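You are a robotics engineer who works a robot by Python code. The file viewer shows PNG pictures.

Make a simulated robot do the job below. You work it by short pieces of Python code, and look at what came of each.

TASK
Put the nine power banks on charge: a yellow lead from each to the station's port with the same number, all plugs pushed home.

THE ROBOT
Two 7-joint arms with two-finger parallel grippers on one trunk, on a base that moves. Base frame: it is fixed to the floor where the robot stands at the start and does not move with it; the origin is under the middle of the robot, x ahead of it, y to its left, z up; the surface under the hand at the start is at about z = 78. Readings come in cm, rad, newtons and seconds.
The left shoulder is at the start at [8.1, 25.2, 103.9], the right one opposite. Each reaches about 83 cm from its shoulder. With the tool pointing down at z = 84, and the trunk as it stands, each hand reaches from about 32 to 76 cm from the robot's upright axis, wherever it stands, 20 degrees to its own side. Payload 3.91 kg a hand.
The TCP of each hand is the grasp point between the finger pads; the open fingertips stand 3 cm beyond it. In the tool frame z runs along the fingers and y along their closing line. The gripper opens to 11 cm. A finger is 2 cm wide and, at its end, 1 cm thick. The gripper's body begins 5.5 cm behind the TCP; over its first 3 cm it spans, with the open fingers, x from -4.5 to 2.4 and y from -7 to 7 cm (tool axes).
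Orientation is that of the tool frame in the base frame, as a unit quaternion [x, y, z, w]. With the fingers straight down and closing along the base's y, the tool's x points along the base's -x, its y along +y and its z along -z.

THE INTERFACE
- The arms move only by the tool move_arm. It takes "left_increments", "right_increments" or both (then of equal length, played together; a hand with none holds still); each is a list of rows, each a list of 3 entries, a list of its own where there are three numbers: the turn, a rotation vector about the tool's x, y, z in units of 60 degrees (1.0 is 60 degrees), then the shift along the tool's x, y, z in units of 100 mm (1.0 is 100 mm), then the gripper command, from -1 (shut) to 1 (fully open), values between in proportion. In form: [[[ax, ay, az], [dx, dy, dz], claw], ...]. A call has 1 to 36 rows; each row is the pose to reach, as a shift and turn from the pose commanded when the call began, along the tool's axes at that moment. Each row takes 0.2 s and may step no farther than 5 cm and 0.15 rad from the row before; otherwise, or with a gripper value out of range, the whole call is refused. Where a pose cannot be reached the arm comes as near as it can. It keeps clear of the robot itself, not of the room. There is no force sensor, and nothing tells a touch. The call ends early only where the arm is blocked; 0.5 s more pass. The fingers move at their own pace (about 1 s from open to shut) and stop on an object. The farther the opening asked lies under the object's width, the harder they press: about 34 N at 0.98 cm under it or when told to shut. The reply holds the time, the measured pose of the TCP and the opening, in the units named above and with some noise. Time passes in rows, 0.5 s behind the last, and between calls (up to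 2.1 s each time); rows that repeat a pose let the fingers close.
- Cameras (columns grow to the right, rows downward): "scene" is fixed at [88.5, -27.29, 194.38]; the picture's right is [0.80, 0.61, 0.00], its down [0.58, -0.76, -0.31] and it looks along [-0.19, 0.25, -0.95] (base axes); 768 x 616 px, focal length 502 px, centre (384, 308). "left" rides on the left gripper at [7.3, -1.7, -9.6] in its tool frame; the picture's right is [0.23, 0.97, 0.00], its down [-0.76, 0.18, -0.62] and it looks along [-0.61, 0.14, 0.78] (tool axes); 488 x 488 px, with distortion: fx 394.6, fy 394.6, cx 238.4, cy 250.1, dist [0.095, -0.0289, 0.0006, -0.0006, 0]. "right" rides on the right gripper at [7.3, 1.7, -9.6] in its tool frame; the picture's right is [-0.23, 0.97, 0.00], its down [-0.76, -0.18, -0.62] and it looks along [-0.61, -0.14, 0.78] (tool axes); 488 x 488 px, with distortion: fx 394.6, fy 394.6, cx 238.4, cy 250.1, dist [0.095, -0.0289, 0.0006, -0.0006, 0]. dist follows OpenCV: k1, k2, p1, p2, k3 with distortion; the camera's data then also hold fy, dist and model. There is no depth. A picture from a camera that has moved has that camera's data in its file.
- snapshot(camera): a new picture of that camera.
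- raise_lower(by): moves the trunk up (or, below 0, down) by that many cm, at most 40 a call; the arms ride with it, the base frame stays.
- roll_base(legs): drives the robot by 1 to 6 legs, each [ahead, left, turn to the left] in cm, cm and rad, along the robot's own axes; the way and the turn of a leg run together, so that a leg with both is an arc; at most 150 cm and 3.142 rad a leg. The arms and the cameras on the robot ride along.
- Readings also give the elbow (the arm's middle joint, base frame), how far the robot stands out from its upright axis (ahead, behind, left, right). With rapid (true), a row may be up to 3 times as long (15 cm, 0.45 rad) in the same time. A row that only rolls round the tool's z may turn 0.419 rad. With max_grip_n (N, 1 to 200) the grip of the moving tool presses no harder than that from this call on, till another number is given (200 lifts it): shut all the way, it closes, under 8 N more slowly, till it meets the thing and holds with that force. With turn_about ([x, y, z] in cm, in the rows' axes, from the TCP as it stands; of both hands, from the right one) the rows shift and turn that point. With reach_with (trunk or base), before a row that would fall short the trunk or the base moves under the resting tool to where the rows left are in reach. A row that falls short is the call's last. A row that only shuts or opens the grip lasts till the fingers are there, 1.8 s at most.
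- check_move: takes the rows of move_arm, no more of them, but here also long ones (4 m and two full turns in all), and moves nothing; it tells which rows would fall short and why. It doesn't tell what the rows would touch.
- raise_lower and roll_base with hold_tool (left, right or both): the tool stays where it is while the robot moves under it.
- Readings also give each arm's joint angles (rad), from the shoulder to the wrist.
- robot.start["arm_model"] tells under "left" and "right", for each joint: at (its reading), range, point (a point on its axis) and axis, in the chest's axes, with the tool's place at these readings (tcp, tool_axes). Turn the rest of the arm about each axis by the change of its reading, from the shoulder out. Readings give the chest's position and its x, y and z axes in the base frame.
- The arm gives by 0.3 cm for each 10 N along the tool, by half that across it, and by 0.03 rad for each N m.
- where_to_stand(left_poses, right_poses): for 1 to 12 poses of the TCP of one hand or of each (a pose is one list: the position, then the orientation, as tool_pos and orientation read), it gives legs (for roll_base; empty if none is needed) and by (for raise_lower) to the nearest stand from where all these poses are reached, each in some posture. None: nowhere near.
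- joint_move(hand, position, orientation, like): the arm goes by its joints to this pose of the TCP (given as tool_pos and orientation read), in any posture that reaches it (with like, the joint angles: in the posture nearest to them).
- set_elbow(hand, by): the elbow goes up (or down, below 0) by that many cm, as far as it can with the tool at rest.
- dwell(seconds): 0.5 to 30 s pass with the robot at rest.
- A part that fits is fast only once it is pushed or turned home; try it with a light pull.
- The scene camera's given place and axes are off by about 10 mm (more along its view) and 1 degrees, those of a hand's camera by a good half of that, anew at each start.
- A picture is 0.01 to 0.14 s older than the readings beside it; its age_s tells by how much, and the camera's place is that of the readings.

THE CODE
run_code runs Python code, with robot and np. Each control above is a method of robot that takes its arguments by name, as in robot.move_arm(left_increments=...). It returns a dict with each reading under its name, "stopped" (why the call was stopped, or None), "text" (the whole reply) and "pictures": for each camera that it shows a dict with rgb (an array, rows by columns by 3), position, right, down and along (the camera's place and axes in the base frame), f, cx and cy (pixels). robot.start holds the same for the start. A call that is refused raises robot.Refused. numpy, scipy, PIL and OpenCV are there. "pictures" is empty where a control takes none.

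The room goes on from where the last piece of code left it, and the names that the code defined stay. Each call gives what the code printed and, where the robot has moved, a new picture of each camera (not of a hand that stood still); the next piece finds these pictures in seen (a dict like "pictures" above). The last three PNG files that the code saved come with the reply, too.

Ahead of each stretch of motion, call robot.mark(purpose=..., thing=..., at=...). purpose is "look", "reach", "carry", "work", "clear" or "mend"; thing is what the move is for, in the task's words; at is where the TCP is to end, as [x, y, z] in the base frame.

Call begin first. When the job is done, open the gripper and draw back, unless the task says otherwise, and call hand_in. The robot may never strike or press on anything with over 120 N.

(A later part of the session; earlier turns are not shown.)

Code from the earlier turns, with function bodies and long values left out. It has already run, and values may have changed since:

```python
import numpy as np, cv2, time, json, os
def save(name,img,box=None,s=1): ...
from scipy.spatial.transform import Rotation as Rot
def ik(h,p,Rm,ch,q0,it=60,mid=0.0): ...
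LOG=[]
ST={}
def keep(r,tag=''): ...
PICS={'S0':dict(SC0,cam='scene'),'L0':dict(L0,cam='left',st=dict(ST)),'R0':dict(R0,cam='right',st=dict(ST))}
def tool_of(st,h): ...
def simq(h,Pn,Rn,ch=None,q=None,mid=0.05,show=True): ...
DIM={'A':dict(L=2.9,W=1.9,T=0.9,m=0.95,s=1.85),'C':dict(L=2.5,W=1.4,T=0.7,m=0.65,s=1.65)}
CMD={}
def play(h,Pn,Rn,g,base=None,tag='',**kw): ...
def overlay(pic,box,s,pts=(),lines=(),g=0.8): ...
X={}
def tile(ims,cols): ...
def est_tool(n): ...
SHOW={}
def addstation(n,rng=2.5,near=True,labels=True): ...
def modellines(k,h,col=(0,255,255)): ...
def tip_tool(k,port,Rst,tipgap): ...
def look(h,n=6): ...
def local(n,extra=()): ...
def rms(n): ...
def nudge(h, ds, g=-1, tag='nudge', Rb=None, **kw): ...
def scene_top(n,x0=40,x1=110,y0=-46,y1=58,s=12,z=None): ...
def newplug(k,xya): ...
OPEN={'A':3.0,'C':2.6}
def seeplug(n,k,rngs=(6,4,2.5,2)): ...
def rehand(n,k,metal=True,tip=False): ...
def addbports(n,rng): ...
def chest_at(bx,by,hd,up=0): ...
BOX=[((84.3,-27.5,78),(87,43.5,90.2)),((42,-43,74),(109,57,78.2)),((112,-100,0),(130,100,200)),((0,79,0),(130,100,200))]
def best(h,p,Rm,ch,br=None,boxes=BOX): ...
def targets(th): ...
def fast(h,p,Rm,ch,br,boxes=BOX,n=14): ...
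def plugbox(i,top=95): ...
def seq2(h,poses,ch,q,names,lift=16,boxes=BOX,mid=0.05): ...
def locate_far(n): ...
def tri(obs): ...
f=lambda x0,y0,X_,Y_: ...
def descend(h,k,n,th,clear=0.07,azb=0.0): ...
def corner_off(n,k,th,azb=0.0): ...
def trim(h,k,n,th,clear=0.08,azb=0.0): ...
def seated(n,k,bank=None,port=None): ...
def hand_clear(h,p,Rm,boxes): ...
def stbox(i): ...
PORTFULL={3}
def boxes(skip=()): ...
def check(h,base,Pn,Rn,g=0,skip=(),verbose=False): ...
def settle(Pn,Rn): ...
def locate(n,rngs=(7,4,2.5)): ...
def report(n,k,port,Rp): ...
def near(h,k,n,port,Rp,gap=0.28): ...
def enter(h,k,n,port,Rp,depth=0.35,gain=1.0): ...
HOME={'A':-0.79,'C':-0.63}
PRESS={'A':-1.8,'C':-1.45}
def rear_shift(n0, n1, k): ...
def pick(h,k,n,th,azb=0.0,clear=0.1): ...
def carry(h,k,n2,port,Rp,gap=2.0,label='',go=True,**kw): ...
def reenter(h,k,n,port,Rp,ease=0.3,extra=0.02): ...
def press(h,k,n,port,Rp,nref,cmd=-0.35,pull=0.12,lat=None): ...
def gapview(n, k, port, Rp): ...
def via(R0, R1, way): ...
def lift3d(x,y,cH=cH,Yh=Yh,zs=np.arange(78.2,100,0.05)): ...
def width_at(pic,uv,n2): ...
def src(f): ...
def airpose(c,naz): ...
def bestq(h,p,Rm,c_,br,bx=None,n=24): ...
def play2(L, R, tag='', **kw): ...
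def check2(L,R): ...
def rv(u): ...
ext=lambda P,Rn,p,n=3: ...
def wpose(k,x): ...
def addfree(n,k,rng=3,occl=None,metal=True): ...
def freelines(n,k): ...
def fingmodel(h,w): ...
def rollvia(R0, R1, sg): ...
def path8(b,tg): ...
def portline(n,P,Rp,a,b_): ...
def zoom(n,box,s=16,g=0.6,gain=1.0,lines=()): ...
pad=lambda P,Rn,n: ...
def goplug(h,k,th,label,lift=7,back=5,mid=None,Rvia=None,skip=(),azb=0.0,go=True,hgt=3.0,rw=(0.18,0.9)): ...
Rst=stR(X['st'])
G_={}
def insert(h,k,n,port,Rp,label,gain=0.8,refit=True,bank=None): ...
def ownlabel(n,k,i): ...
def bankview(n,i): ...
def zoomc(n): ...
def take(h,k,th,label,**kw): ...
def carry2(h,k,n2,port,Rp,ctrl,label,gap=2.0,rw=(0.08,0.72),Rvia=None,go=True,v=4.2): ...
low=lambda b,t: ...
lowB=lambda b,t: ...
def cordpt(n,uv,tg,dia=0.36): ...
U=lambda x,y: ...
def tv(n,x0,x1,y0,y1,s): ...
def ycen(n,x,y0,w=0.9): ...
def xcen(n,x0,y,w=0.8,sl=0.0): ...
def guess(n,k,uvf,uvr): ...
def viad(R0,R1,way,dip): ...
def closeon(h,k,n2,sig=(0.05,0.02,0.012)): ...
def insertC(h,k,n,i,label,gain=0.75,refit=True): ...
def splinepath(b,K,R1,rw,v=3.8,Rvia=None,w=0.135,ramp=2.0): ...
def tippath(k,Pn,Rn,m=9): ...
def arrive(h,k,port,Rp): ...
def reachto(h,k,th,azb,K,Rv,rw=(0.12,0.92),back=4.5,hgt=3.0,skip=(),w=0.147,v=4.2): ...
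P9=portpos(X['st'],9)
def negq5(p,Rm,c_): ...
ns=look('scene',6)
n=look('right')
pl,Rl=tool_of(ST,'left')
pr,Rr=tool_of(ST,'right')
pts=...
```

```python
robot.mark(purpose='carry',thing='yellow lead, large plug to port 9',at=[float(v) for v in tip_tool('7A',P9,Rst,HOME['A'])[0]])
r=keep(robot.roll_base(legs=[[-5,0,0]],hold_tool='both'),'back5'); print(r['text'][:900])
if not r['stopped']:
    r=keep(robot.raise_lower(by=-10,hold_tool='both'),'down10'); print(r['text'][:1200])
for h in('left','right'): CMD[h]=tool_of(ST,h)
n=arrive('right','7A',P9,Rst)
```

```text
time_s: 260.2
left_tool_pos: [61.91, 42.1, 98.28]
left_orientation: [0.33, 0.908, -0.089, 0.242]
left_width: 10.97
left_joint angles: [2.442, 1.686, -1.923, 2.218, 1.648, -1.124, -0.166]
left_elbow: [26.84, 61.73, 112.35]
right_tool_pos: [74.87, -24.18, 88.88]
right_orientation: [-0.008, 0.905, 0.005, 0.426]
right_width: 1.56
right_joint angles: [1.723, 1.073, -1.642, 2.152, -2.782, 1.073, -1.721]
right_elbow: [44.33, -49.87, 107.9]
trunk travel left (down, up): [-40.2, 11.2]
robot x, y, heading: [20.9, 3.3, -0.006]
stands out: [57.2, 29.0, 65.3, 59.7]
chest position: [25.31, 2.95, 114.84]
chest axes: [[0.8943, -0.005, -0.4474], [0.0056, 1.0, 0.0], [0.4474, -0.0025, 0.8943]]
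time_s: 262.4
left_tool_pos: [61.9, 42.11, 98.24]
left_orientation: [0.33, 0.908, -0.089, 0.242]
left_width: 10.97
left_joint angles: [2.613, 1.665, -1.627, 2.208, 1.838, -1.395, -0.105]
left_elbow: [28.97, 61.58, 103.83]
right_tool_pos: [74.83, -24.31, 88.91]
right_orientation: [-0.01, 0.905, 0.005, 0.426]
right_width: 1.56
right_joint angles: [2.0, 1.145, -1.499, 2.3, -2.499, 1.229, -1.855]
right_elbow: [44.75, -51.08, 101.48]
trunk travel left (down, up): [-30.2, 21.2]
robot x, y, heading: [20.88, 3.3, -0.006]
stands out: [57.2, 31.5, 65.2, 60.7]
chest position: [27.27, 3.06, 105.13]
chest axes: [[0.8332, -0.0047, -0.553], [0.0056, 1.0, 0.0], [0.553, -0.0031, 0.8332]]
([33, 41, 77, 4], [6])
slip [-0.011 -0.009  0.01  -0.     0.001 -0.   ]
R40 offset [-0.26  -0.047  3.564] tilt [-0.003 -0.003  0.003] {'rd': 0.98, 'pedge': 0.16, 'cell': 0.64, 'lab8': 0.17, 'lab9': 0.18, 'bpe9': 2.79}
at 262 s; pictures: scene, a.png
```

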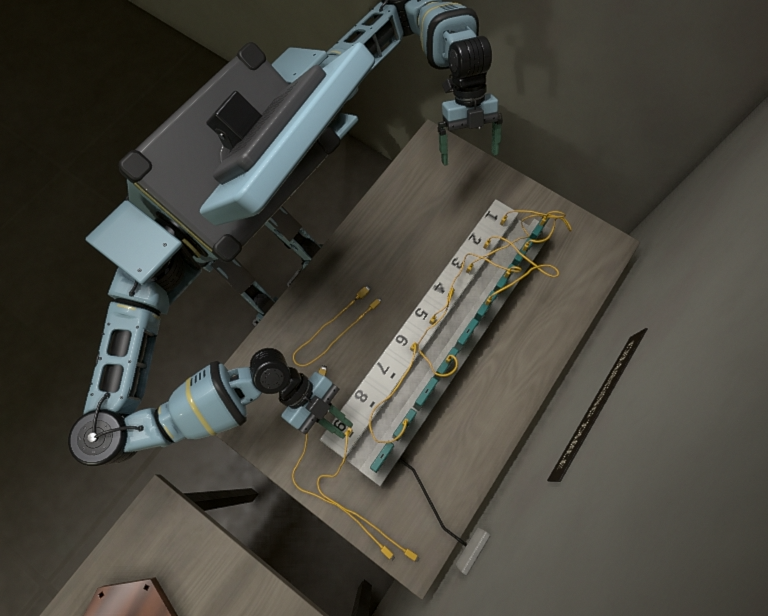

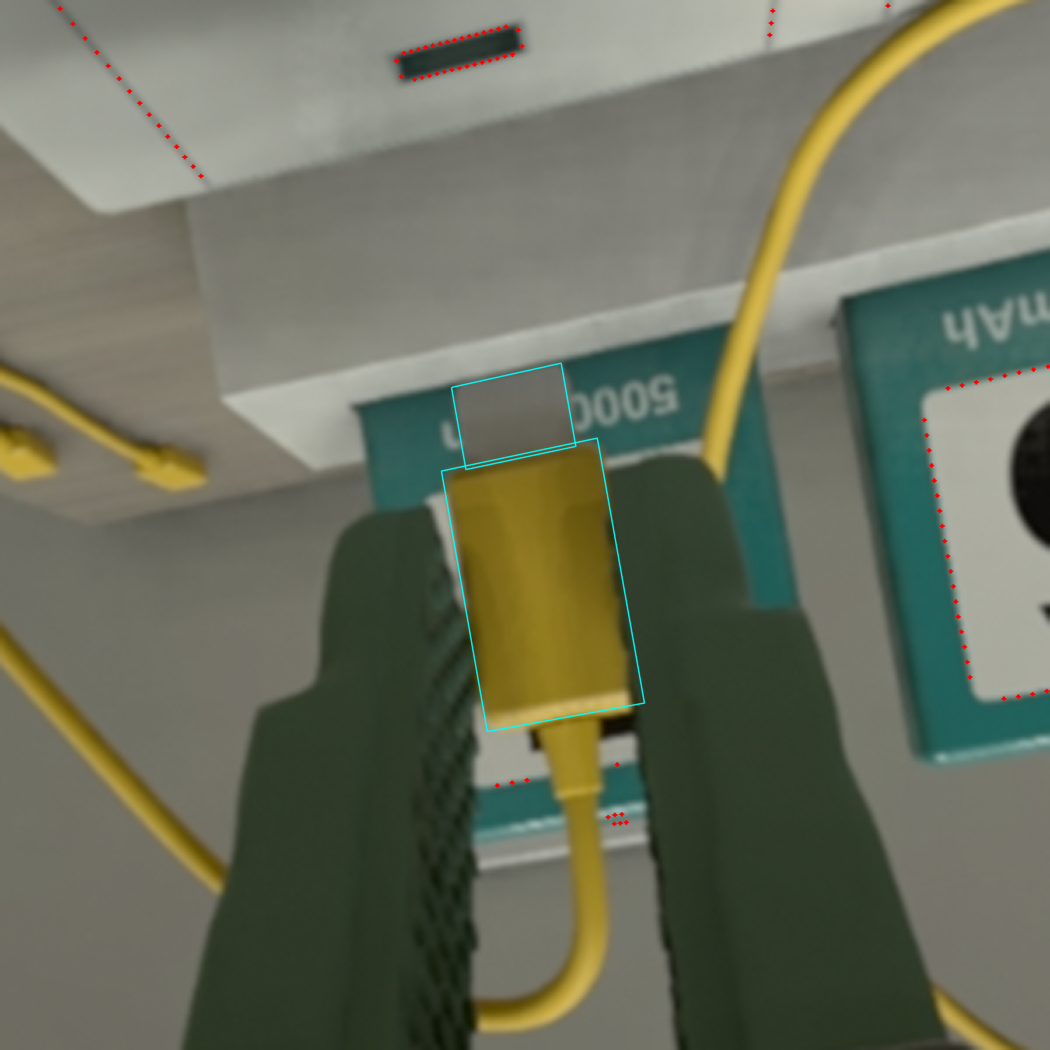

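```python
USEB=[True]
def locate(n,rngs=(7,4,2.5)):
    for rng in rngs:
        o=addstation(n,rng); local(n)
    o2=None
    if USEB[0]:
        for rng in(2.5,1.8):
            o2=addbports(n,rng)
            if o2: local(n)
    return o,o2
USEB[0]=False
h='right'; k='7A'
n=look(h); print(locate(n)); report(n,k,P9,Rst)
b=est_tool(n); tp,tR=tip_tool(k,P9,Rst,-1.1)
Pn=np.array([b[0]+(tp-b[0])*a for a in np.linspace(0.2,1,5)]); Rn=np.array([tR]*5)
ok=check(h,b,Pn,Rn,-1); print(ok)
o=simq(h,Pn,Rn,show=True,mid=0.02)
```

```text
([33, 41, 77, 4], None)
R41 offset [-0.262 -0.047  3.565] tilt [-0.003 -0.003  0.003] {'rd': 0.98, 'pedge': 0.15, 'cell': 0.64, 'lab8': 0.17, 'lab9': 0.22}
rows 5 sim err 0.00 margins [0.99 1.42 1.03 0.22 0.22 0.79 1.16] end q [ 1.89  1.13 -1.54  2.27 -2.64  1.17 -1.8 ] elbow [ 45. -51. 100.]
 clear arm 12.2 (row 4) hand 4.2 (row 4) tips [2, 1, 0, 0, 0]
  every row is in reach
True
[ 74.8 -24.3  88. ] [ 1.98  1.15 -1.51  2.3  -2.53  1.22 -1.84] err 0.00 mg 0.22 elb [ 45. -51. 101.] wr [ 60. -25. 100.]
[ 74.9 -24.3  87.1] [ 1.96  1.14 -1.52  2.29 -2.56  1.2  -1.83] err 0.00 mg 0.22 elb [ 45. -51. 101.] wr [ 60. -25.  99.]
[ 75.  -24.3  86.2] [ 1.94  1.14 -1.52  2.28 -2.58  1.19 -1.82] err 0.00 mg 0.23 elb [ 45. -51. 100.] wr [ 60. -25.  98.]
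[ 75.  -24.2  85.2] [ 1.91  1.13 -1.53  2.28 -2.61  1.18 -1.81] err 0.00 mg 0.24 elb [ 45. -51. 100.] wr [ 60. -25.  97.]
[ 75.1 -24.2  84.3] [ 1.89  1.13 -1.54  2.27 -2.64  1.17 -1.8 ] err 0.00 mg 0.22 elb [ 45. -51. 100.] wr [ 60. -25.  96.]
at 262 s; pictures: scene
```

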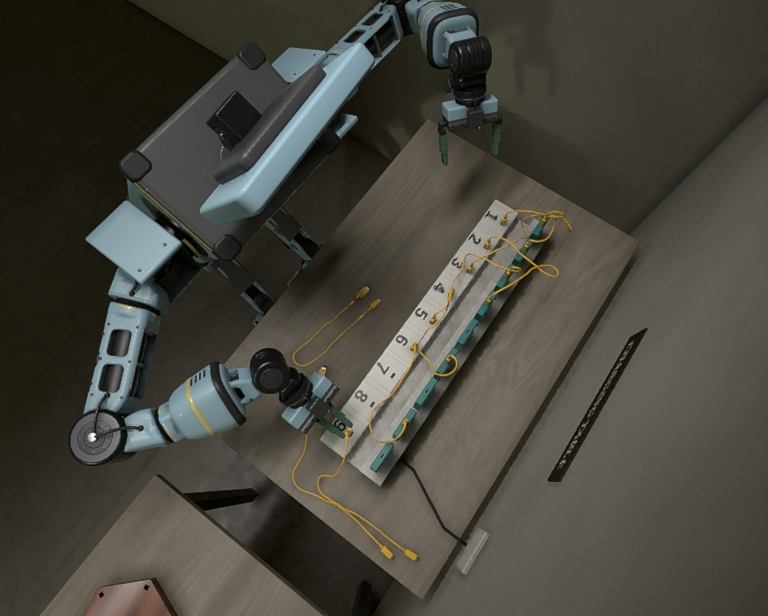

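```python
n=insert(h,k,n,P9,Rst,'yellow lead, large plug into port 9')
```

```text
hand [ 0.028 -0.012  0.038 -0.002  0.    -0.   ] 0.87
near7A rows 5 t 263.4 pos [ 75.17 -24.15  85.66] err [ 0.1   0.08 -0.04] rot [0.003 0.002 0.001] w 1.56 q [1.93, 1.126, -1.525, 2.265, -2.581, 1.189, -1.826] chest [27.28, 3.06, 105.14]
R42 offset [0.049 0.045 0.308] tilt [0.002 0.002 0.003] {'rd': 1.06, 'pedge': 0.34, 'cell': 0.73, 'lab8': 0.23, 'lab9': 0.78}
enter7A rows 5 t 264.5 pos [ 75.03 -24.19  85.42] err [-0.    0.08  0.38] rot [ 0.005 -0.013  0.001] w 1.56 q [1.916, 1.131, -1.527, 2.269, -2.611, 1.176, -1.815] chest [27.22, 3.1, 105.15]
R43 offset [ 0.09  -0.034  0.073] tilt [ 0.001 -0.013  0.004] {'rd': 1.23, 'pedge': 0.66, 'cell': 0.78, 'lab8': 0.19, 'lab9': 0.66}
slip [-0.005 -0.002  0.003 -0.     0.    -0.   ]
NOT PRESSED
at 265 s; pictures: scene, right, a.png
```

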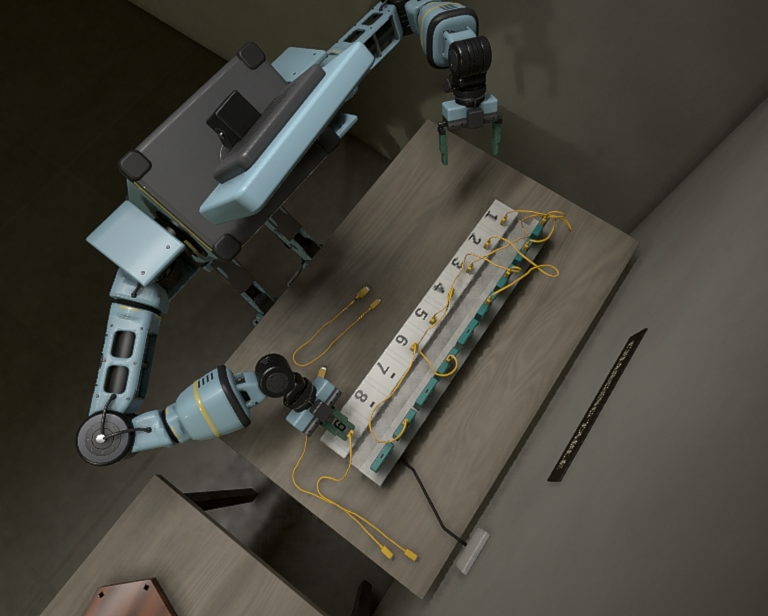

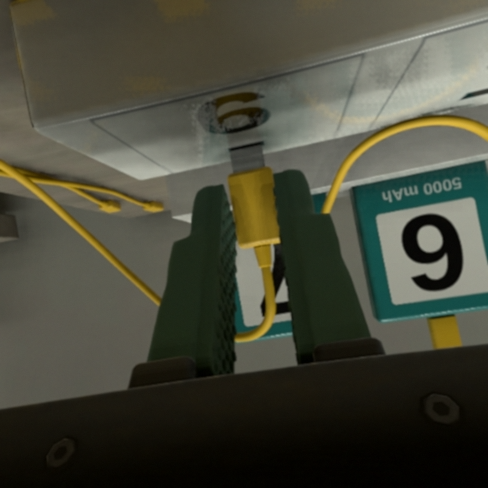

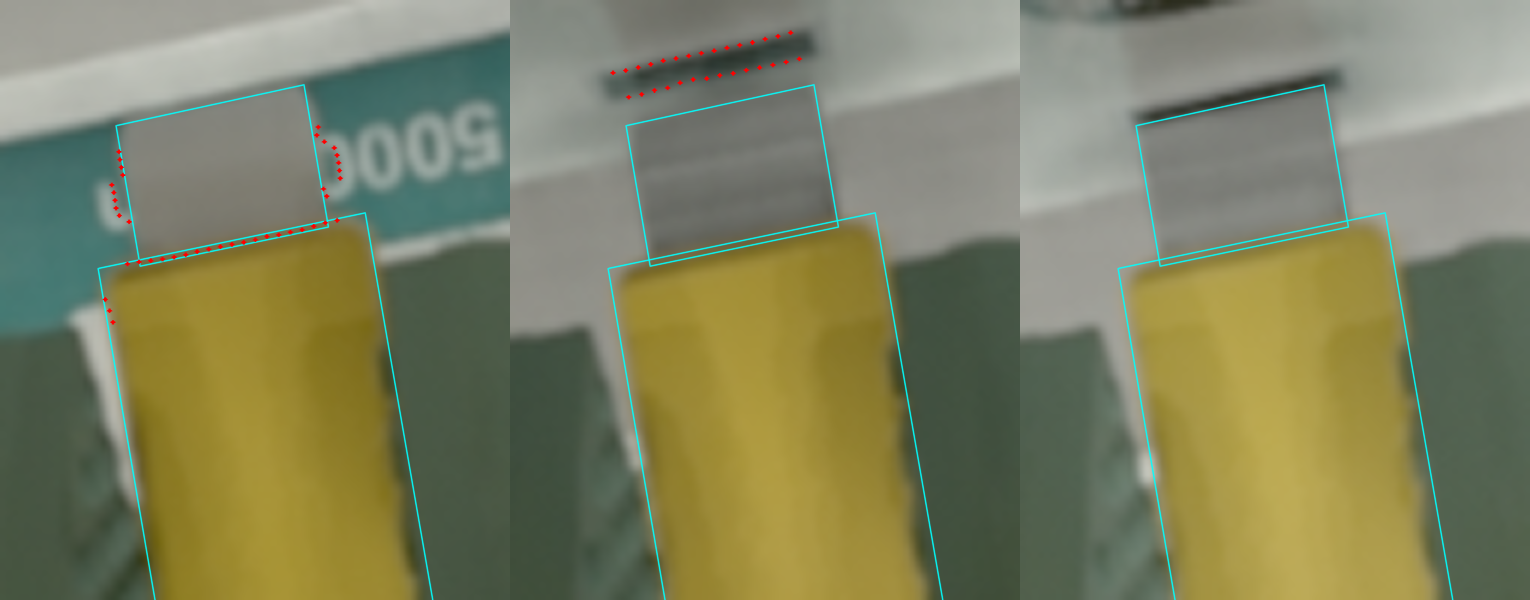

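```python
print(X['h7A'], X['mA'], X['dA'])
rehand('R42',k,metal=True,tip=False); print(X['h7A'],rms('R42').get('hand'))
for m in('R42','R43'): report(m,k,P9,Rst)
box=(215,130,285,190)
save('a.png',tile([overlay(PICS[m],box,10,[(v,(255,0,0)) for q,v in SHOW.items() if q[1]==m],modellines(k,h),g=0.7) for m in('R42','R43')],2))
```

```text
[ 0.028 -0.012  0.038 -0.002  0.    -0.   ] [0.868 1.163 0.448] [2.734 1.633 0.767]
[ 0.026 -0.013  0.034 -0.002  0.    -0.001] 0.23
R42 offset [0.052 0.047 0.311] tilt [0.002 0.003 0.003] {'rd': 1.06, 'pedge': 0.34, 'cell': 0.73, 'lab8': 0.23, 'lab9': 0.78, 'hand': 0.23}
R43 offset [ 0.093 -0.032  0.075] tilt [ 0.002 -0.013  0.004] {'rd': 1.23, 'pedge': 0.66, 'cell': 0.78, 'lab8': 0.19, 'lab9': 0.66}
at 265 s; pictures: a.png
```

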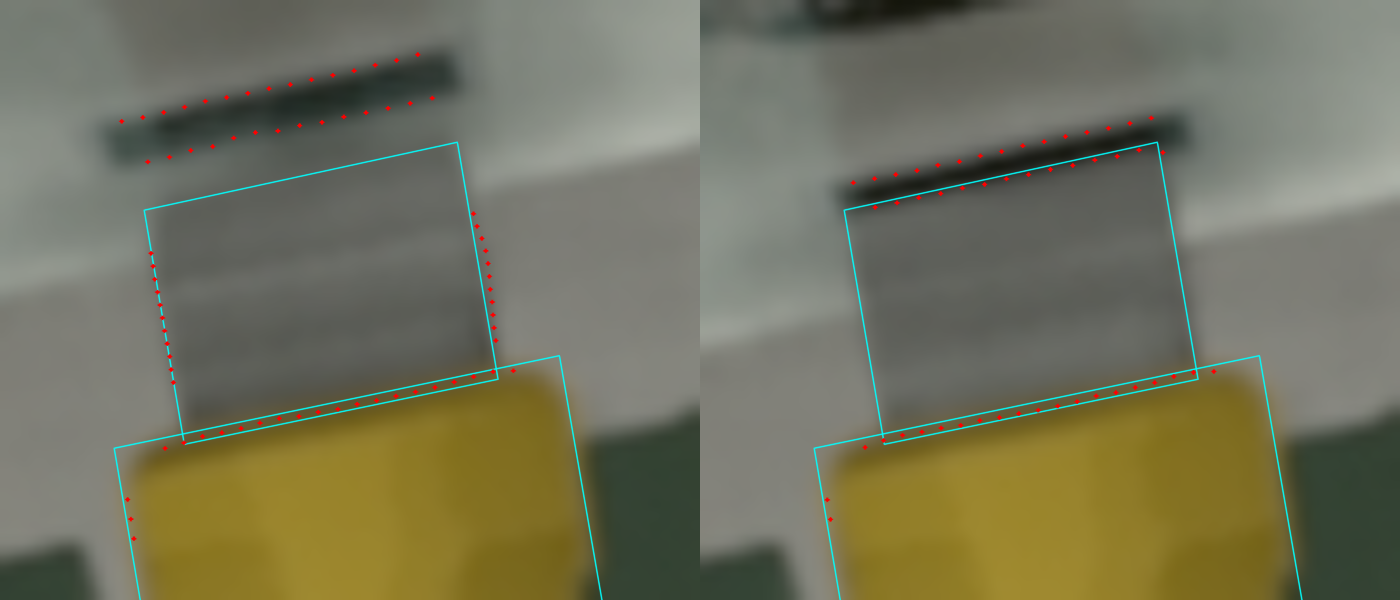

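```python
print(X['sg'])
from scipy.ndimage import map_coordinates
def prof(n,p0,p1,half=7):
    im=PICS[n]['rgb'].astype(float).mean(2); p0=np.array(p0,float); p1=np.array(p1,float); u=(p1-p0)/np.linalg.norm(p1-p0); nn=np.array([-u[1],u[0]])
    s=np.arange(-half,half+.01,0.5); P=np.array([[p0+(p1-p0)*a+nn*t for a in np.linspace(0,1,15)] for t in s])
    return s,map_coordinates(im,[P[...,1],P[...,0]],order=3).mean(1)
s,v=prof('R43',(233,149.8),(258,144.4)); print(np.c_[s,v].round(1).tolist())
s,v=prof('R42',(233,149.8),(258,144.4),12); print(np.c_[s,v].round(1).tolist())
```

```text
[0.295 0.666 3.38 ]
[[-7.0, 80.9], [-6.5, 83.4], [-6.0, 85.6], [-5.5, 87.2], [-5.0, 88.0], [-4.5, 86.9], [-4.0, 82.8], [-3.5, 74.3], [-3.0, 61.2], [-2.5, 44.7], [-2.0, 27.6], [-1.5, 14.6], [-1.0, 11.0], [-0.5, 17.5], [0.0, 29.2], [0.5, 40.7], [1.0, 49.6], [1.5, 55.2], [2.0, 58.3], [2.5, 59.8], [3.0, 60.6], [3.5, 61.1], [4.0, 61.3], [4.5, 61.3], [5.0, 61.3], [5.5, 61.2], [6.0, 61.2], [6.5, 61.2], [7.0, 61.4]]
[[-12.0, 78.2], [-11.5, 79.5], [-11.0, 78.6], [-10.5, 74.3], [-10.0, 65.4], [-9.5, 52.6], [-9.0, 38.6], [-8.5, 27.7], [-8.0, 22.3], [-7.5, 22.1], [-7.0, 24.2], [-6.5, 26.8], [-6.0, 30.5], [-5.5, 36.4], [-5.0, 44.4], [-4.5, 52.4], [-4.0, 58.3], [-3.5, 61.4], [-3.0, 62.4], [-2.5, 62.5], [-2.0, 62.3], [-1.5, 62.0], [-1.0, 61.7], [-0.5, 61.3], [0.0, 60.8], [0.5, 60.6], [1.0, 60.8], [1.5, 61.6], [2.0, 62.8], [2.5, 64.1], [3.0, 65.4], [3.5, 66.4], [4.0, 66.8], [4.5, 66.8], [5.0, 66.4], [5.5, 65.8], [6.0, 64.9], [6.5, 64.2], [7.0, 64.3], [7.5, 65.8], [8.0, 68.5], [8.5, 71.3], [9.0, 72.9], [9.5, 72.8], [10.0, 71.3], [10.5, 69.2], [11.0, 67.2], [11.5, 65.7], [12.0, 64.7]]
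at 265 s; pictures: none, as the robot has not moved
```

```python
robot.mark(purpose='mend',thing='yellow lead, large plug into port 9',at=[float(v) for v in tip_tool(k,P9,Rst,HOME['A'])[0]])
d=Rst@np.array([-0.2,0.01,0]); e=0.52
nudge(h,[d*0.2+[0,0,e],d+[0,0,e],d+[0,0,e*0.5],d,d],tag='reenter'+k)
n=look(h); locate(n); report(n,k,P9,Rst)
save('a.png',tile([overlay(PICS[m],(210,125,295,215),8,[],modellines(k,h),g=0.7) for m in('R43',n)],2))
```

```text
reenter7A rows 5 t 265.6 pos [ 74.96 -24.26  85.2 ] err [0.13 0.   0.16] rot [ 0.006 -0.011  0.004] w 1.56 q [1.909, 1.136, -1.527, 2.276, -2.616, 1.176, -1.813] chest [27.26, 3.09, 105.14]
R44 offset [-0.097 -0.042 -0.097] tilt [ 0.002 -0.01   0.004] {'rd': 1.12, 'pedge': 0.56, 'cell': 0.91, 'lab8': 0.21, 'lab9': 0.53}
at 266 s; pictures: scene, a.png
```

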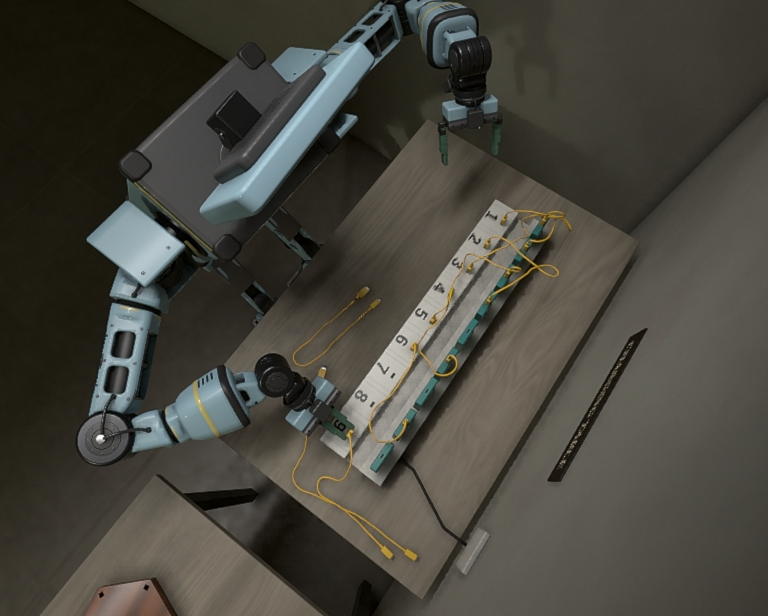

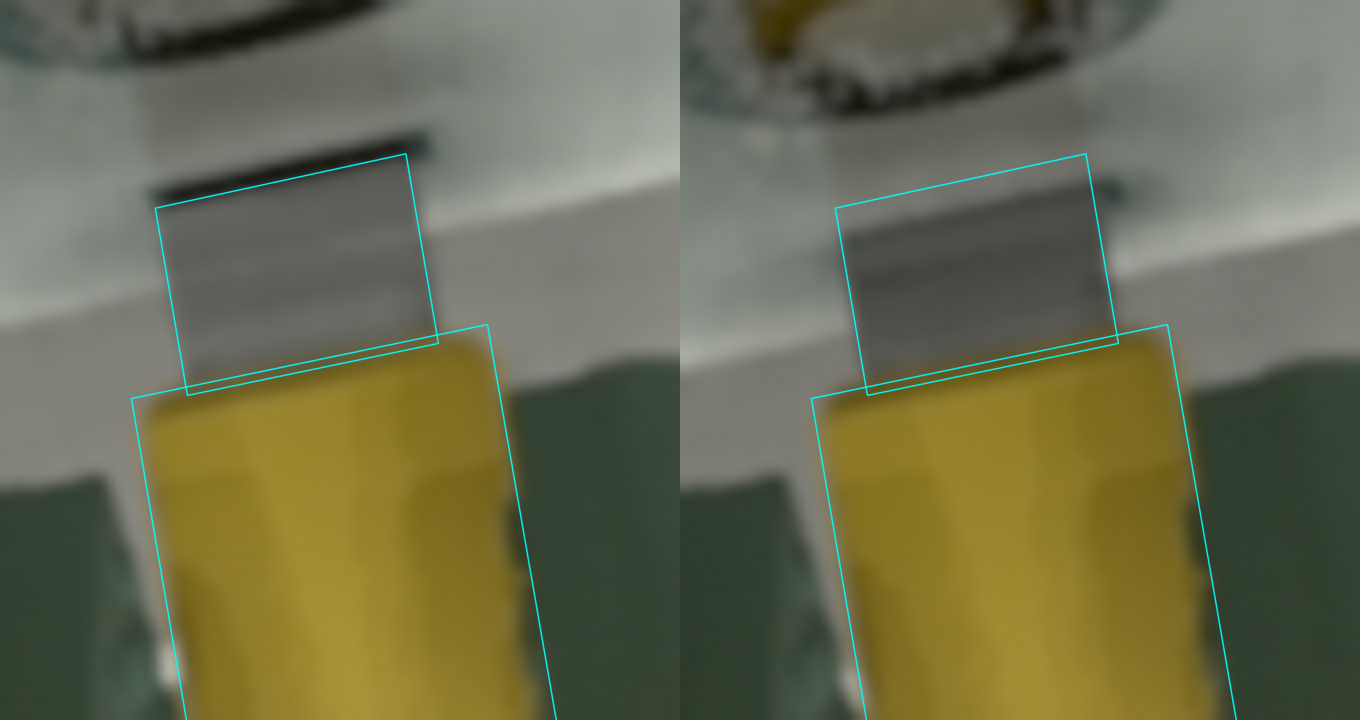

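```python
robot.mark(purpose='work',thing='yellow lead, large plug into port 9',at=[float(v) for v in tip_tool(k,P9,Rst,HOME['A'])[0]])
n=press(h,k,n,P9,Rst,G_['nref'],lat=(0.02,0.01)); save('b.png',gapview(n,k,P9,Rst)); print(PRESS,HOME)
```

```text
press7A rows 7 t 267.1 pos [ 74.99 -24.2   84.56] err [ 0.14  0.05 -0.16] rot [-0.002 -0.004 -0.004] w 1.56 q [1.895, 1.122, -1.527, 2.271, -2.627, 1.196, -1.805] chest [27.3, 3.05, 105.12]
R45 offset [-0.171  0.019 -0.786] tilt [-0.004 -0.004 -0.004] {'rd': 1.13, 'pedge': 0.64, 'cell': 1.04, 'lab8': 0.29, 'lab9': 0.31}
slip (np.float64(0.0), np.float64(0.95)) DEPTH 0.79 of 0.79
{'A': -1.8, 'C': -1.45, 'S': -1.8} {'A': -0.79, 'C': -0.63, 'S': -0.79}
at 267 s; pictures: scene, right, a.png, b.png
```

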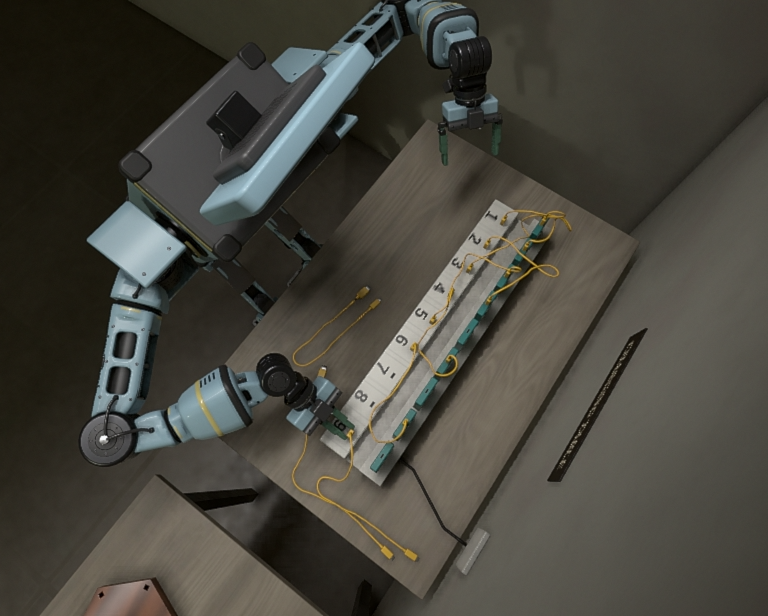

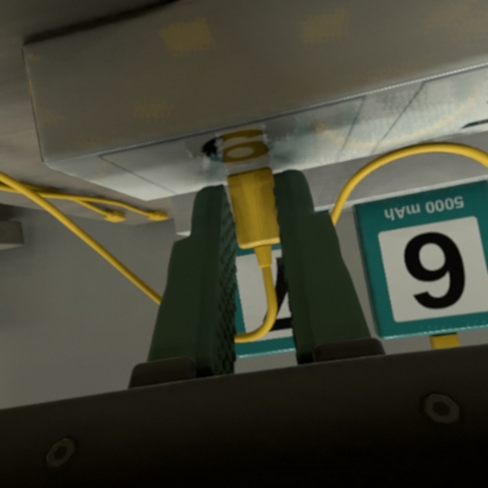

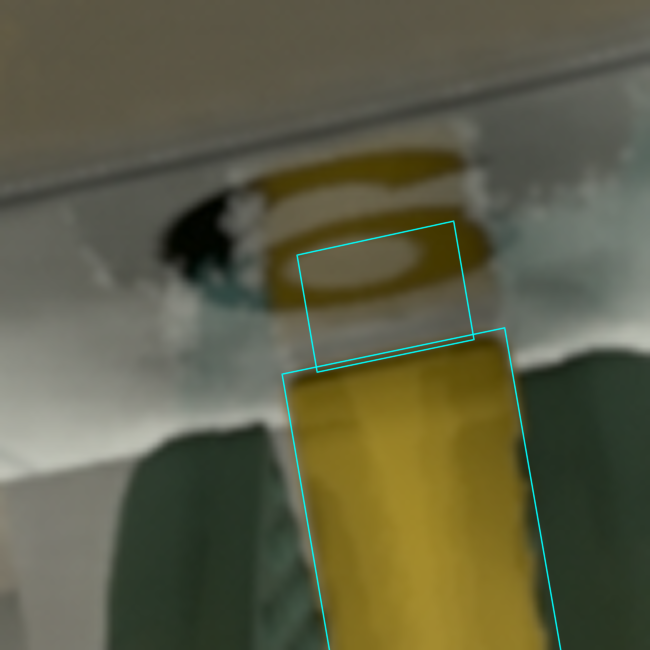

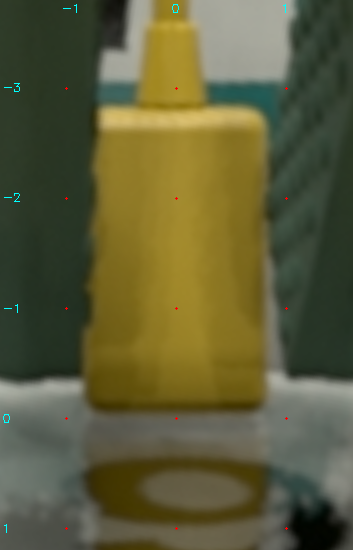

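```python
PORTFULL.add(9); USEB[0]=True
ns=look('scene',8)
save('a.png',scene_top(ns,66,108,-46,-18,26))
print(X['p7C'],X['p5C'],X['p5A'],X['p4A'],X['p4C'])
print(DIM,OPEN)
print([ (t,s.get('right_tool_pos'),s.get('right_joint angles'),s.get('robot x, y, heading'),s.get('trunk travel left (down, up)')) for t,s in LOG[-28:]])
```

```text
[102.675 -35.789   0.011] [ 98.67  -38.458  -0.13 ] [ 63.572 -17.409   1.917] [58.944  4.589  1.415] [63.1    4.015  1.41 ]
{'A': {'L': np.float64(2.7343368990192016), 'W': np.float64(1.6327417690488464), 'T': np.float64(0.7670875561681343), 'm': 0.95, 's': 1.95}, 'C': {'L': np.float64(2.531406959579152), 'W': np.float64(1.2367102020516296), 'T': np.float64(0.6804056171259637), 'm': 0.65, 's': 1.65}, 'S': {'L': np.float64(2.7343368990192016), 'W': np.float64(0.7670875561681343), 'T': np.float64(1.6327417690488464), 'm': 0.95, 's': 1.85}} {'A': 3.0, 'C': 2.6}
[('shut5C', [68.37, -17.87, 80.96], [1.3, 0.942, -1.18, 1.658, -1.114, 1.241, -1.534], [25.79, 2.55, -0.006], [-40.3, 11.1]), ('unweave', [96.22, -39.06, 82.97], [1.44, 0.857, -1.154, 1.222, -2.316, 0.583, 0.543], [25.79, 2.55, -0.006], [-40.3, 11.1]), ('lay5C', [97.46, -38.89, 81.21], [1.443, 0.796, -1.169, 1.112, -2.278, 0.531, 0.463], [25.79, 2.55, -0.006], [-40.3, 11.1]), ('release5C', [97.35, -38.79, 80.9], [1.445, 0.792, -1.175, 1.098, -2.253, 0.518, 0.435], [25.79, 2.55, -0.006], [-40.3, 11.1]), ('pre6C', [66.2, -32.09, 84.39], [1.749, 0.929, -1.616, 1.555, -1.339, 1.873, -2.51], [25.79, 2.55, -0.006], [-40.3, 11.1]), ('down6C', [65.86, -31.73, 81.1], [1.696, 0.895, -1.63, 1.525, -1.388, 1.826, -2.546], [25.79, 2.55, -0.006], [-40.3, 11.1]), ('shut6C', [65.87, -31.72, 81.1], [1.696, 0.895, -1.63, 1.525, -1.388, 1.826, -2.546], [25.79, 2.55, -0.006], [-40.3, 11.1]), ('carry6C',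 [83.56, -15.92, 95.54], [1.831, 0.812, -1.531, 2.065, -2.592, 1.283, -1.778], [25.79, 2.55, -0.006], [-40.3, 11.1]), ('near6C', [83.53, -16.09, 94.1], [1.801, 0.81, -1.541, 2.054, -2.628, 1.274, -1.759], [25.79, 2.55, -0.006], [-40.3, 11.1]), ('enter6C', [83.3, -15.99, 93.44], [1.806, 0.806, -1.569, 2.053, -2.644, 1.265, -1.742], [25.79, 2.56, -0.006], [-40.3, 11.1]), ('press6C', [83.39, -16.06, 92.97], [1.801, 0.803, -1.571, 2.044, -2.641, 1.262, -1.745], [25.79, 2.56, -0.006], [-40.3, 11.1]), ('pre6A', [65.18, -35.04, 84.32], [1.855, 0.944, -1.782, 1.637, -1.463, 1.885, -2.775], [25.79, 2.55, -0.006], [-40.3, 11.1]), ('down6A', [65.92, -35.37, 81.35], [1.827, 0.902, -1.824, 1.555, -1.478, 1.822, -2.822], [25.79, 2.56, -0.006], [-40.3, 11.1]), ('shut6A', [65.94, -35.38, 81.36], [1.827, 0.902, -1.824, 1.555, -1.478, 1.824, -2.822], [25.79, 2.55, -0.006], [-40.3, 11.1]), ('carry6A', [74.85, -0.52, 86.37], [1.95, 0.288, -1.981, 2.037, -2.69, 1.503, -1.164], [25.79, 2.55, -0.006], [-40.3, 11.1]), ('near6A', [74.69, -0.19, 85.63], [1.934, 0.272, -1.995, 2.025, -2.716, 1.51, -1.15], [25.79, 2.55, -0.006], [-40.3, 11.1]), ('enter6A', [74.56, -0.04, 85.21], [1.923, 0.265, -2.002, 2.016, -2.728, 1.515, -1.145], [25.79, 2.55, -0.006], [-40.3, 11.1]), ('press6A', [74.62, -0.21, 84.5], [1.915, 0.271, -2.011, 2.012, -2.74, 1.499, -1.141], [25.8, 2.56, -0.006], [-40.3, 11.1]), ('pre7A', [100.88, -31.9, 84.18], [1.714, 0.625, -1.426, 0.923, -1.885, 0.686, 0.206], [25.79, 2.56, -0.006], [-40.3, 11.1]), ('down7A', [100.96, -31.76, 81.42], [1.674, 0.583, -1.436, 0.859, -1.93, 0.639, 0.265], [25.79, 2.55, -0.006], [-40.3, 11.1]), ('shut7A', [100.93, -31.71, 81.44], [1.676, 0.586, -1.44, 0.867, -1.946, 0.641, 0.288], [25.79, 2.56, -0.006], [-40.3, 11.1]), ('carry7A', [74.8, -24.25, 88.85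], [1.693, 1.15, -1.672, 2.32, -2.864, 1.152, -1.655], [25.79, 2.55, -0.006], [-40.3, 11.1]), ('back5', [74.87, -24.18, 88.88], [1.723, 1.073, -1.642, 2.152, -2.782, 1.073, -1.721], [20.9, 3.3, -0.006], [-40.2, 11.2]), ('down10', [74.83, -24.31, 88.91], [2.0, 1.145, -1.499, 2.3, -2.499, 1.229, -1.855], [20.88, 3.3, -0.006], [-30.2, 21.2]), ('near7A', [75.17, -24.15, 85.66], [1.93, 1.126, -1.525, 2.265, -2.581, 1.189, -1.826], [20.88, 3.3, -0.006], [-30.2, 21.2]), ('enter7A', [75.03, -24.19, 85.42], [1.916, 1.131, -1.527, 2.269, -2.611, 1.176, -1.815], [20.88, 3.3, -0.006], [-30.2, 21.2]), ('reenter7A', [74.96, -24.26, 85.2], [1.909, 1.136, -1.527, 2.276, -2.616, 1.176, -1.813], [20.88, 3.3, -0.006], [-30.2, 21.2]), ('press7A', [74.99, -24.2, 84.56], [1.895, 1.122, -1.527, 2.271, -2.627, 1.196, -1.805], [20.89, 3.3, -0.006], [-30.2, 21.2])]
at 267 s; pictures: a.png
```

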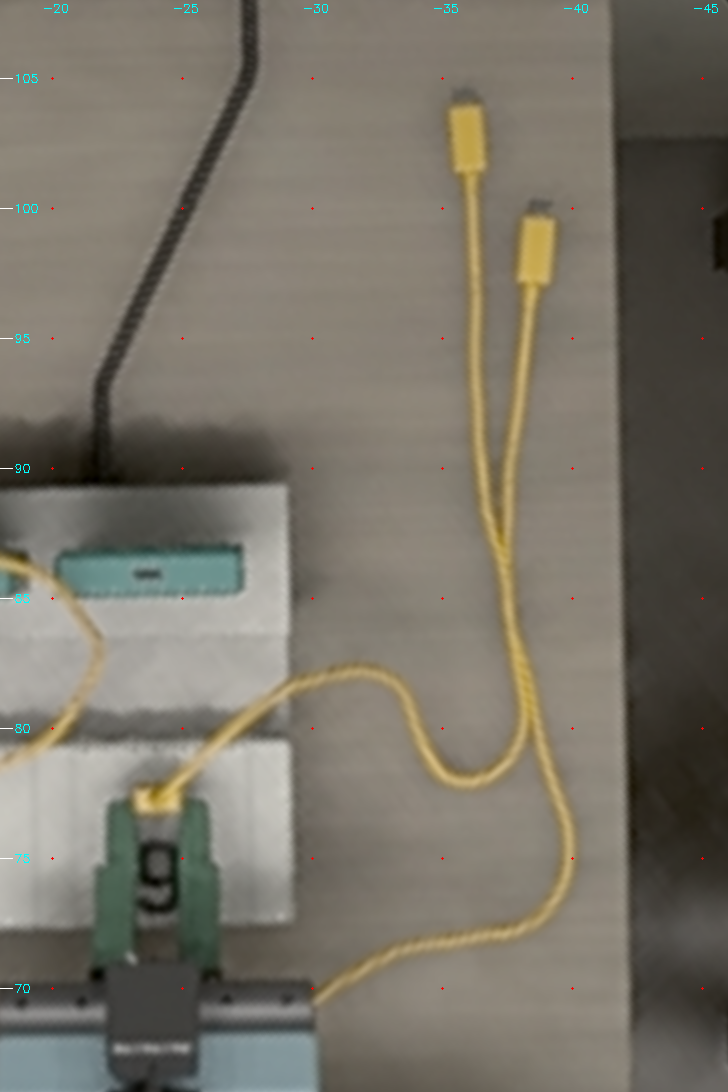

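```python
h='right'; k='7C'; th=50; DIM['A']['s']=1.8
newplug(k,[102.67,-35.9,0.02])
print(BOX)
for K in ([[70.5,-27,94],[78,-33,98],[92,-36,95]],):
    ok,b,Pn,Rn,g,pg=reachto(h,k,th,0.0,K,lambda a,b:rollvia(a,b,1),skip=[('P',9)])
    print(ok,pg); o=simq(h,Pn[::3],Rn[::3],show=True,mid=0.02)
    print(np.round([p+R_@[7.3,1.7,-9.6] for p,R_ in zip(Pn,Rn)],0)[::2].tolist())
```

```text
[((84.3, -27.5, 78), (87, 43.5, 90.2)), ((42, -43, 74), (109, 57, 78.2)), ((110.2, -100, 0), (130, 100, 200)), ((0, 79, 0), (130, 100, 200))]
rows 28 sim err 21.33 margins [0.67 0.71 1.04 0.06 0.24 0.12 1.19] end q [ 2.18  0.33 -1.42  0.33 -1.86  1.86 -0.06] elbow [ 61. -30. 105.]
 clear arm -4.9 (row 26) hand -2.6 (row 24) tips [0, 0, 3, 6, 8, 9, 9, 9, 8, 7, 7, 6, 6, 6, 7, 7, 7, 8, 8, 9, 10, 10, 10, 9, 7, 5, 2, 0]
  right hand would fall short: row 20, 21, 22, 23, 24, 25, 26, 27, 28 (row 20: the arm is stretched; short by 0.4 cm and 0.017 rad; no clear posture reaches the last pose from here; it does with the base 30.0 cm ahead and 0.0 to the left; with reach_with the robot looks for a place from which the rows are in reach)
False [104.038 -35.873  80.83 ]
[ 74.9 -24.3  84.7] [ 1.89  1.13 -1.52  2.28 -2.62  1.19 -1.81] err 0.00 mg 0.24 elb [ 45. -51. 100.] wr [ 60. -25.  97.]
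[ 70.1 -25.7  91.7] [ 2.03  1.27 -1.41  2.45 -2.35  1.31 -1.8 ] err 0.00 mg 0.06 elb [ 41. -53. 103.] wr [ 56. -26. 104.]
[ 72.7 -29.5  96.6] [ 2.13  1.26 -1.29  2.23 -1.98  1.37 -1.67] err 0.00 mg 0.28 elb [ 42. -53. 105.] wr [ 61. -30. 111.]
[ 77.1 -32.5  97.9] [ 2.16  1.15 -1.26  1.94 -1.82  1.47 -1.48] err 0.00 mg 0.54 elb [ 45. -52. 105.] wr [ 67. -33. 114.]
[ 81.4 -34.4  97.8] [ 2.18  1.01 -1.27  1.63 -1.75  1.57 -1.25] err 0.00 mg 0.44 elb [ 49. -49. 105.] wr [ 74. -35. 115.]
[ 85.6 -35.5  96.9] [ 2.21  0.83 -1.29  1.27 -1.73  1.66 -1.01] err 0.00 mg 0.35 elb [ 53. -45. 106.] wr [ 81. -36. 115.]
[ 90.3 -35.9  95.5] [ 2.25  0.55 -1.34  0.71 -1.75  1.72 -0.87] err 0.00 mg 0.29 elb [ 58. -37. 108.] wr [ 88. -36. 114.]
[ 95.8 -36.   93.8] [ 2.29  0.25 -1.39  0.11 -1.81  1.76 -0.78] err 6.84 mg 0.07 elb [ 61. -28. 109.] wr [ 91. -35. 113.]
[101.9 -35.9  91. ] [ 2.27  0.23 -1.42  0.11 -1.85  1.82 -0.48] err 18.25 mg 0.07 elb [ 62. -27. 108.] wr [ 91. -34. 112.]
[104.  -35.9  83.8] [ 2.21  0.22 -1.43  0.11 -1.87  1.81 -0.28] err 21.93 mg 0.07 elb [ 62. -27. 106.] wr [ 92. -33. 108.]
[[63.0, -23.0, 85.0], [59.0, -23.0, 89.0], [59.0, -24.0, 96.0], [62.0, -25.0, 101.0], [67.0, -25.0, 103.0], [72.0, -26.0, 105.0], [78.0, -27.0, 107.0], [83.0, -28.0, 107.0], [89.0, -29.0, 107.0], [95.0, -31.0, 106.0], [100.0, -32.0, 104.0], [106.0, -34.0, 102.0], [111.0, -36.0, 99.0], [114.0, -37.0, 93.0]]
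at 267 s; pictures: scene
```

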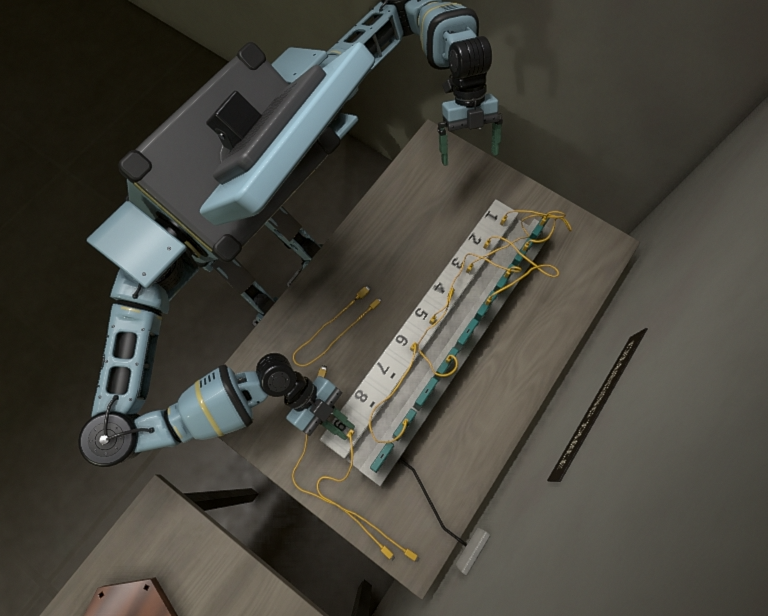

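```python
for t,s in LOG:
    if t in('shut7A','shut5C','shut6C','shut6A','lay5C'): print(t,Rot.from_quat(s['right_orientation']).as_matrix().round(2).T.tolist(),s['right_tool_pos'])
print({q:X[q] for q in X if q.startswith('p7') or q.startswith('p5') or q.startswith('p6')})
```

```text
shut5C [[-0.24, 0.6, 0.76], [0.93, 0.38, -0.0], [-0.29, 0.7, -0.65]] [68.37, -17.87, 80.96]
lay5C [[0.64, 0.02, 0.77], [0.03, -1.0, 0.0], [0.77, 0.02, -0.64]] [97.46, -38.89, 81.21]
shut6C [[-0.76, -0.04, 0.64], [-0.05, 1.0, -0.0], [-0.64, -0.04, -0.77]] [65.87, -31.72, 81.1]
shut6A [[-0.72, -0.26, 0.64], [-0.34, 0.94, 0.0], [-0.6, -0.22, -0.77]] [65.94, -35.38, 81.36]
shut7A [[0.76, 0.08, 0.65], [0.1, -0.99, -0.0], [0.64, 0.07, -0.76]] [100.93, -31.71, 81.44]
{'p5A': array([ 63.572, -17.409,   1.917]), 'p6C': array([ 64.303, -31.945,   3.199]), 'p7A': array([102.642, -31.617,  -0.015]), 'p5C_12': array([ 67.562, -15.905,   1.948]), 'p5C': array([ 98.67 , -38.458,  -0.13 ]), 'p6A_14': array([ 64.623, -36.212,   3.175]), 'p6A': array([ 64.306, -35.805,   3.527]), 'p7C_15': array([102.675, -35.789,   0.011]), 'p7C': array([102.67, -35.9 ,   0.02])}
at 267 s; pictures: none, as the robot has not moved
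```

```python
th=np.radians(50)
for K in ([[70.5,-27,93],[78,-33,97],[91,-36,94]],):
    ok,b,Pn,Rn,g,pg=reachto(h,k,th,0.0,K,lambda a,b:rollvia(a,b,1),skip=[('P',9)])
    print(ok,pg); o=simq(h,Pn[::2],Rn[::2],show=True,mid=0.02)
    print(np.round([p+R_@[7.3,1.7,-9.6] for p,R_ in zip(Pn,Rn)],0)[::2].tolist())
    print(np.round([p+R_@[0,0,3] for p,R_ in zip(Pn,Rn)],0)[::2].tolist())
```

```text
rows 27 sim err 0.00 margins [0.93 1.05 1.04 0.05 0.24 0.73 1.19] end q [ 1.8   0.65 -1.07  0.96 -2.19  0.78  0.29] elbow [ 56. -40.  95.]
 clear arm 4.5 (row 26) hand 4.1 (row 21) tips [0, 0, 3, 5, 8, 9, 9, 8, 7, 6, 6, 6, 6, 6, 7, 7, 8, 8, 8, 9, 9, 10, 9, 7, 5, 4, 2]
  every row is in reach
True [100.631 -35.941  80.892]
[ 74.9 -24.3  84.7] [ 1.89  1.13 -1.52  2.28 -2.62  1.19 -1.81] err 0.00 mg 0.24 elb [ 45. -51. 100.] wr [ 60. -25.  97.]
[ 71.  -24.5  88.3] [ 1.95  1.22 -1.48  2.43 -2.53  1.27 -1.81] err 0.00 mg 0.08 elb [ 43. -52. 101.] wr [ 56. -25. 101.]
[ 70.6 -27.2  93.3] [ 2.02  1.31 -1.37  2.44 -2.33  1.27 -1.69] err 0.00 mg 0.08 elb [ 40. -54. 103.] wr [ 56. -27. 106.]
[ 72.7 -29.6  95.6] [ 2.04  1.33 -1.31  2.34 -2.23  1.23 -1.53] err 0.00 mg 0.17 elb [ 39. -54. 104.] wr [ 58. -30. 108.]
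[ 75.4 -31.6  96.7] [ 2.04  1.32 -1.27  2.22 -2.17  1.19 -1.35] err 0.00 mg 0.29 elb [ 40. -54. 104.] wr [ 61. -32. 109.]
[ 78.3 -33.1  97. ] [ 2.02  1.28 -1.25  2.1  -2.15  1.15 -1.15] err 0.00 mg 0.41 elb [ 41. -53. 103.] wr [ 64. -33. 109.]
[ 81.  -34.3  96.9] [ 2.    1.23 -1.22  1.99 -2.14  1.12 -0.94] err 0.00 mg 0.52 elb [ 42. -53. 103.] wr [ 66. -35. 109.]
[ 83.6 -35.1  96.3] [ 1.97  1.18 -1.2   1.88 -2.14  1.1  -0.72] err 0.00 mg 0.63 elb [ 44. -52. 102.] wr [ 69. -35. 109.]
[ 86.3 -35.6  95.6] [ 1.94  1.12 -1.18  1.77 -2.14  1.07 -0.5 ] err 0.00 mg 0.72 elb [ 46. -51. 101.] wr [ 72. -36. 108.]
[ 89.3 -35.9  94.6] [ 1.91  1.04 -1.15  1.64 -2.15  1.04 -0.28] err 0.00 mg 0.71 elb [ 48. -50. 101.] wr [ 75. -36. 107.]
[ 92.8 -36.1  93.4] [ 1.9   0.94 -1.12  1.47 -2.16  1.01 -0.08] err 0.00 mg 0.70 elb [ 50. -48. 100.] wr [ 78. -36. 106.]
[ 96.7 -36.1  91.8] [ 1.88  0.81 -1.09  1.27 -2.17  0.96  0.1 ] err 0.00 mg 0.70 elb [ 53. -45.  99.] wr [ 82. -36. 104.]
[100.3 -36.   88.8] [ 1.86  0.68 -1.06  1.03 -2.17  0.88  0.26] err 0.00 mg 0.69 elb [ 55. -41.  97.] wr [ 86. -36. 101.]
[100.6 -35.9  83.9] [ 1.8   0.65 -1.07  0.96 -2.19  0.78  0.29] err 0.00 mg 0.68 elb [ 56. -40.  95.] wr [ 86. -36.  96.]
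[[63.0, -23.0, 85.0], [59.0, -23.0, 89.0], [59.0, -24.0, 94.0], [62.0, -25.0, 98.0], [66.0, -25.0, 100.0], [70.0, -26.0, 102.0], [74.0, -27.0, 103.0], [78.0, -28.0, 104.0], [82.0, -30.0, 105.0], [86.0, -31.0, 105.0], [90.0, -33.0, 105.0], [94.0, -35.0, 104.0], [98.0, -37.0, 101.0], [98.0, -38.0, 96.0]]
[[77.0, -24.0, 83.0], [73.0, -24.0, 86.0], [73.0, -27.0, 91.0], [75.0, -30.0, 94.0], [78.0, -32.0, 95.0], [81.0, -33.0, 95.0], [83.0, -34.0, 95.0], [86.0, -35.0, 94.0], [89.0, -36.0, 94.0], [92.0, -36.0, 93.0], [95.0, -36.0, 91.0], [99.0, -36.0, 90.0], [103.0, -36.0, 87.0], [103.0, -36.0, 82.0]]
at 267 s; pictures: scene
```

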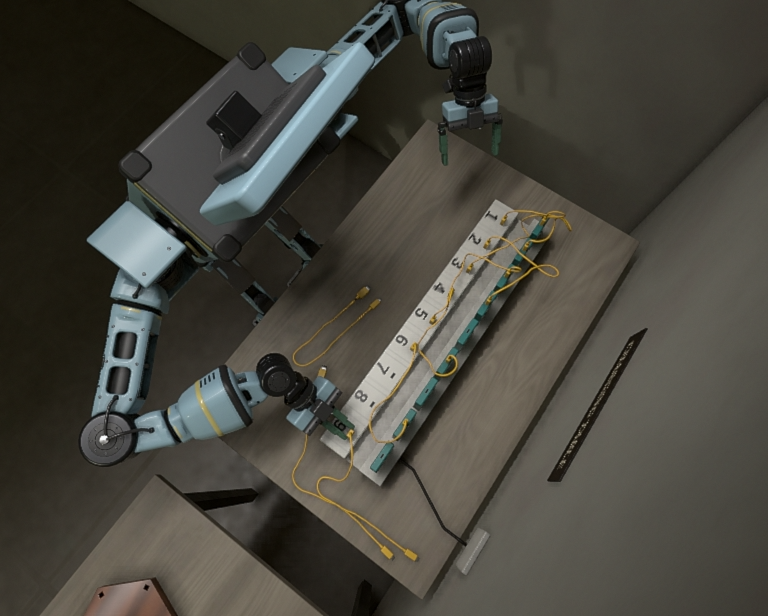

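```python
robot.mark(purpose='reach',thing='yellow lead of port 9, its small plug',at=[float(v) for v in pg])
play(h,Pn,Rn,g,base=b,tag='pre'+k)
n=look(h); o=seeplug(n,k,rngs=(9,6,4,2.5,2))
save('a.png',overlay(PICS[n],(130,60,370,340),3.5,[(SHOW['plug',n],(255,0,0))]))
```

```text
pre7C rows 27 t 273.2 pos [100.68 -35.87  83.74] err [ 0.05  0.07 -0.15] rot [ 0.004 -0.001 -0.005] w 2.58 q [1.796, 0.641, -1.063, 0.949, -2.187, 0.777, 0.29] chest [27.14, 3.05, 105.15]
R46 7C [102.657 -35.9  ] az 4.3 57 {'rd': 0.51, 'plug': 0.4}
at 273 s; pictures: scene, right, a.png
```

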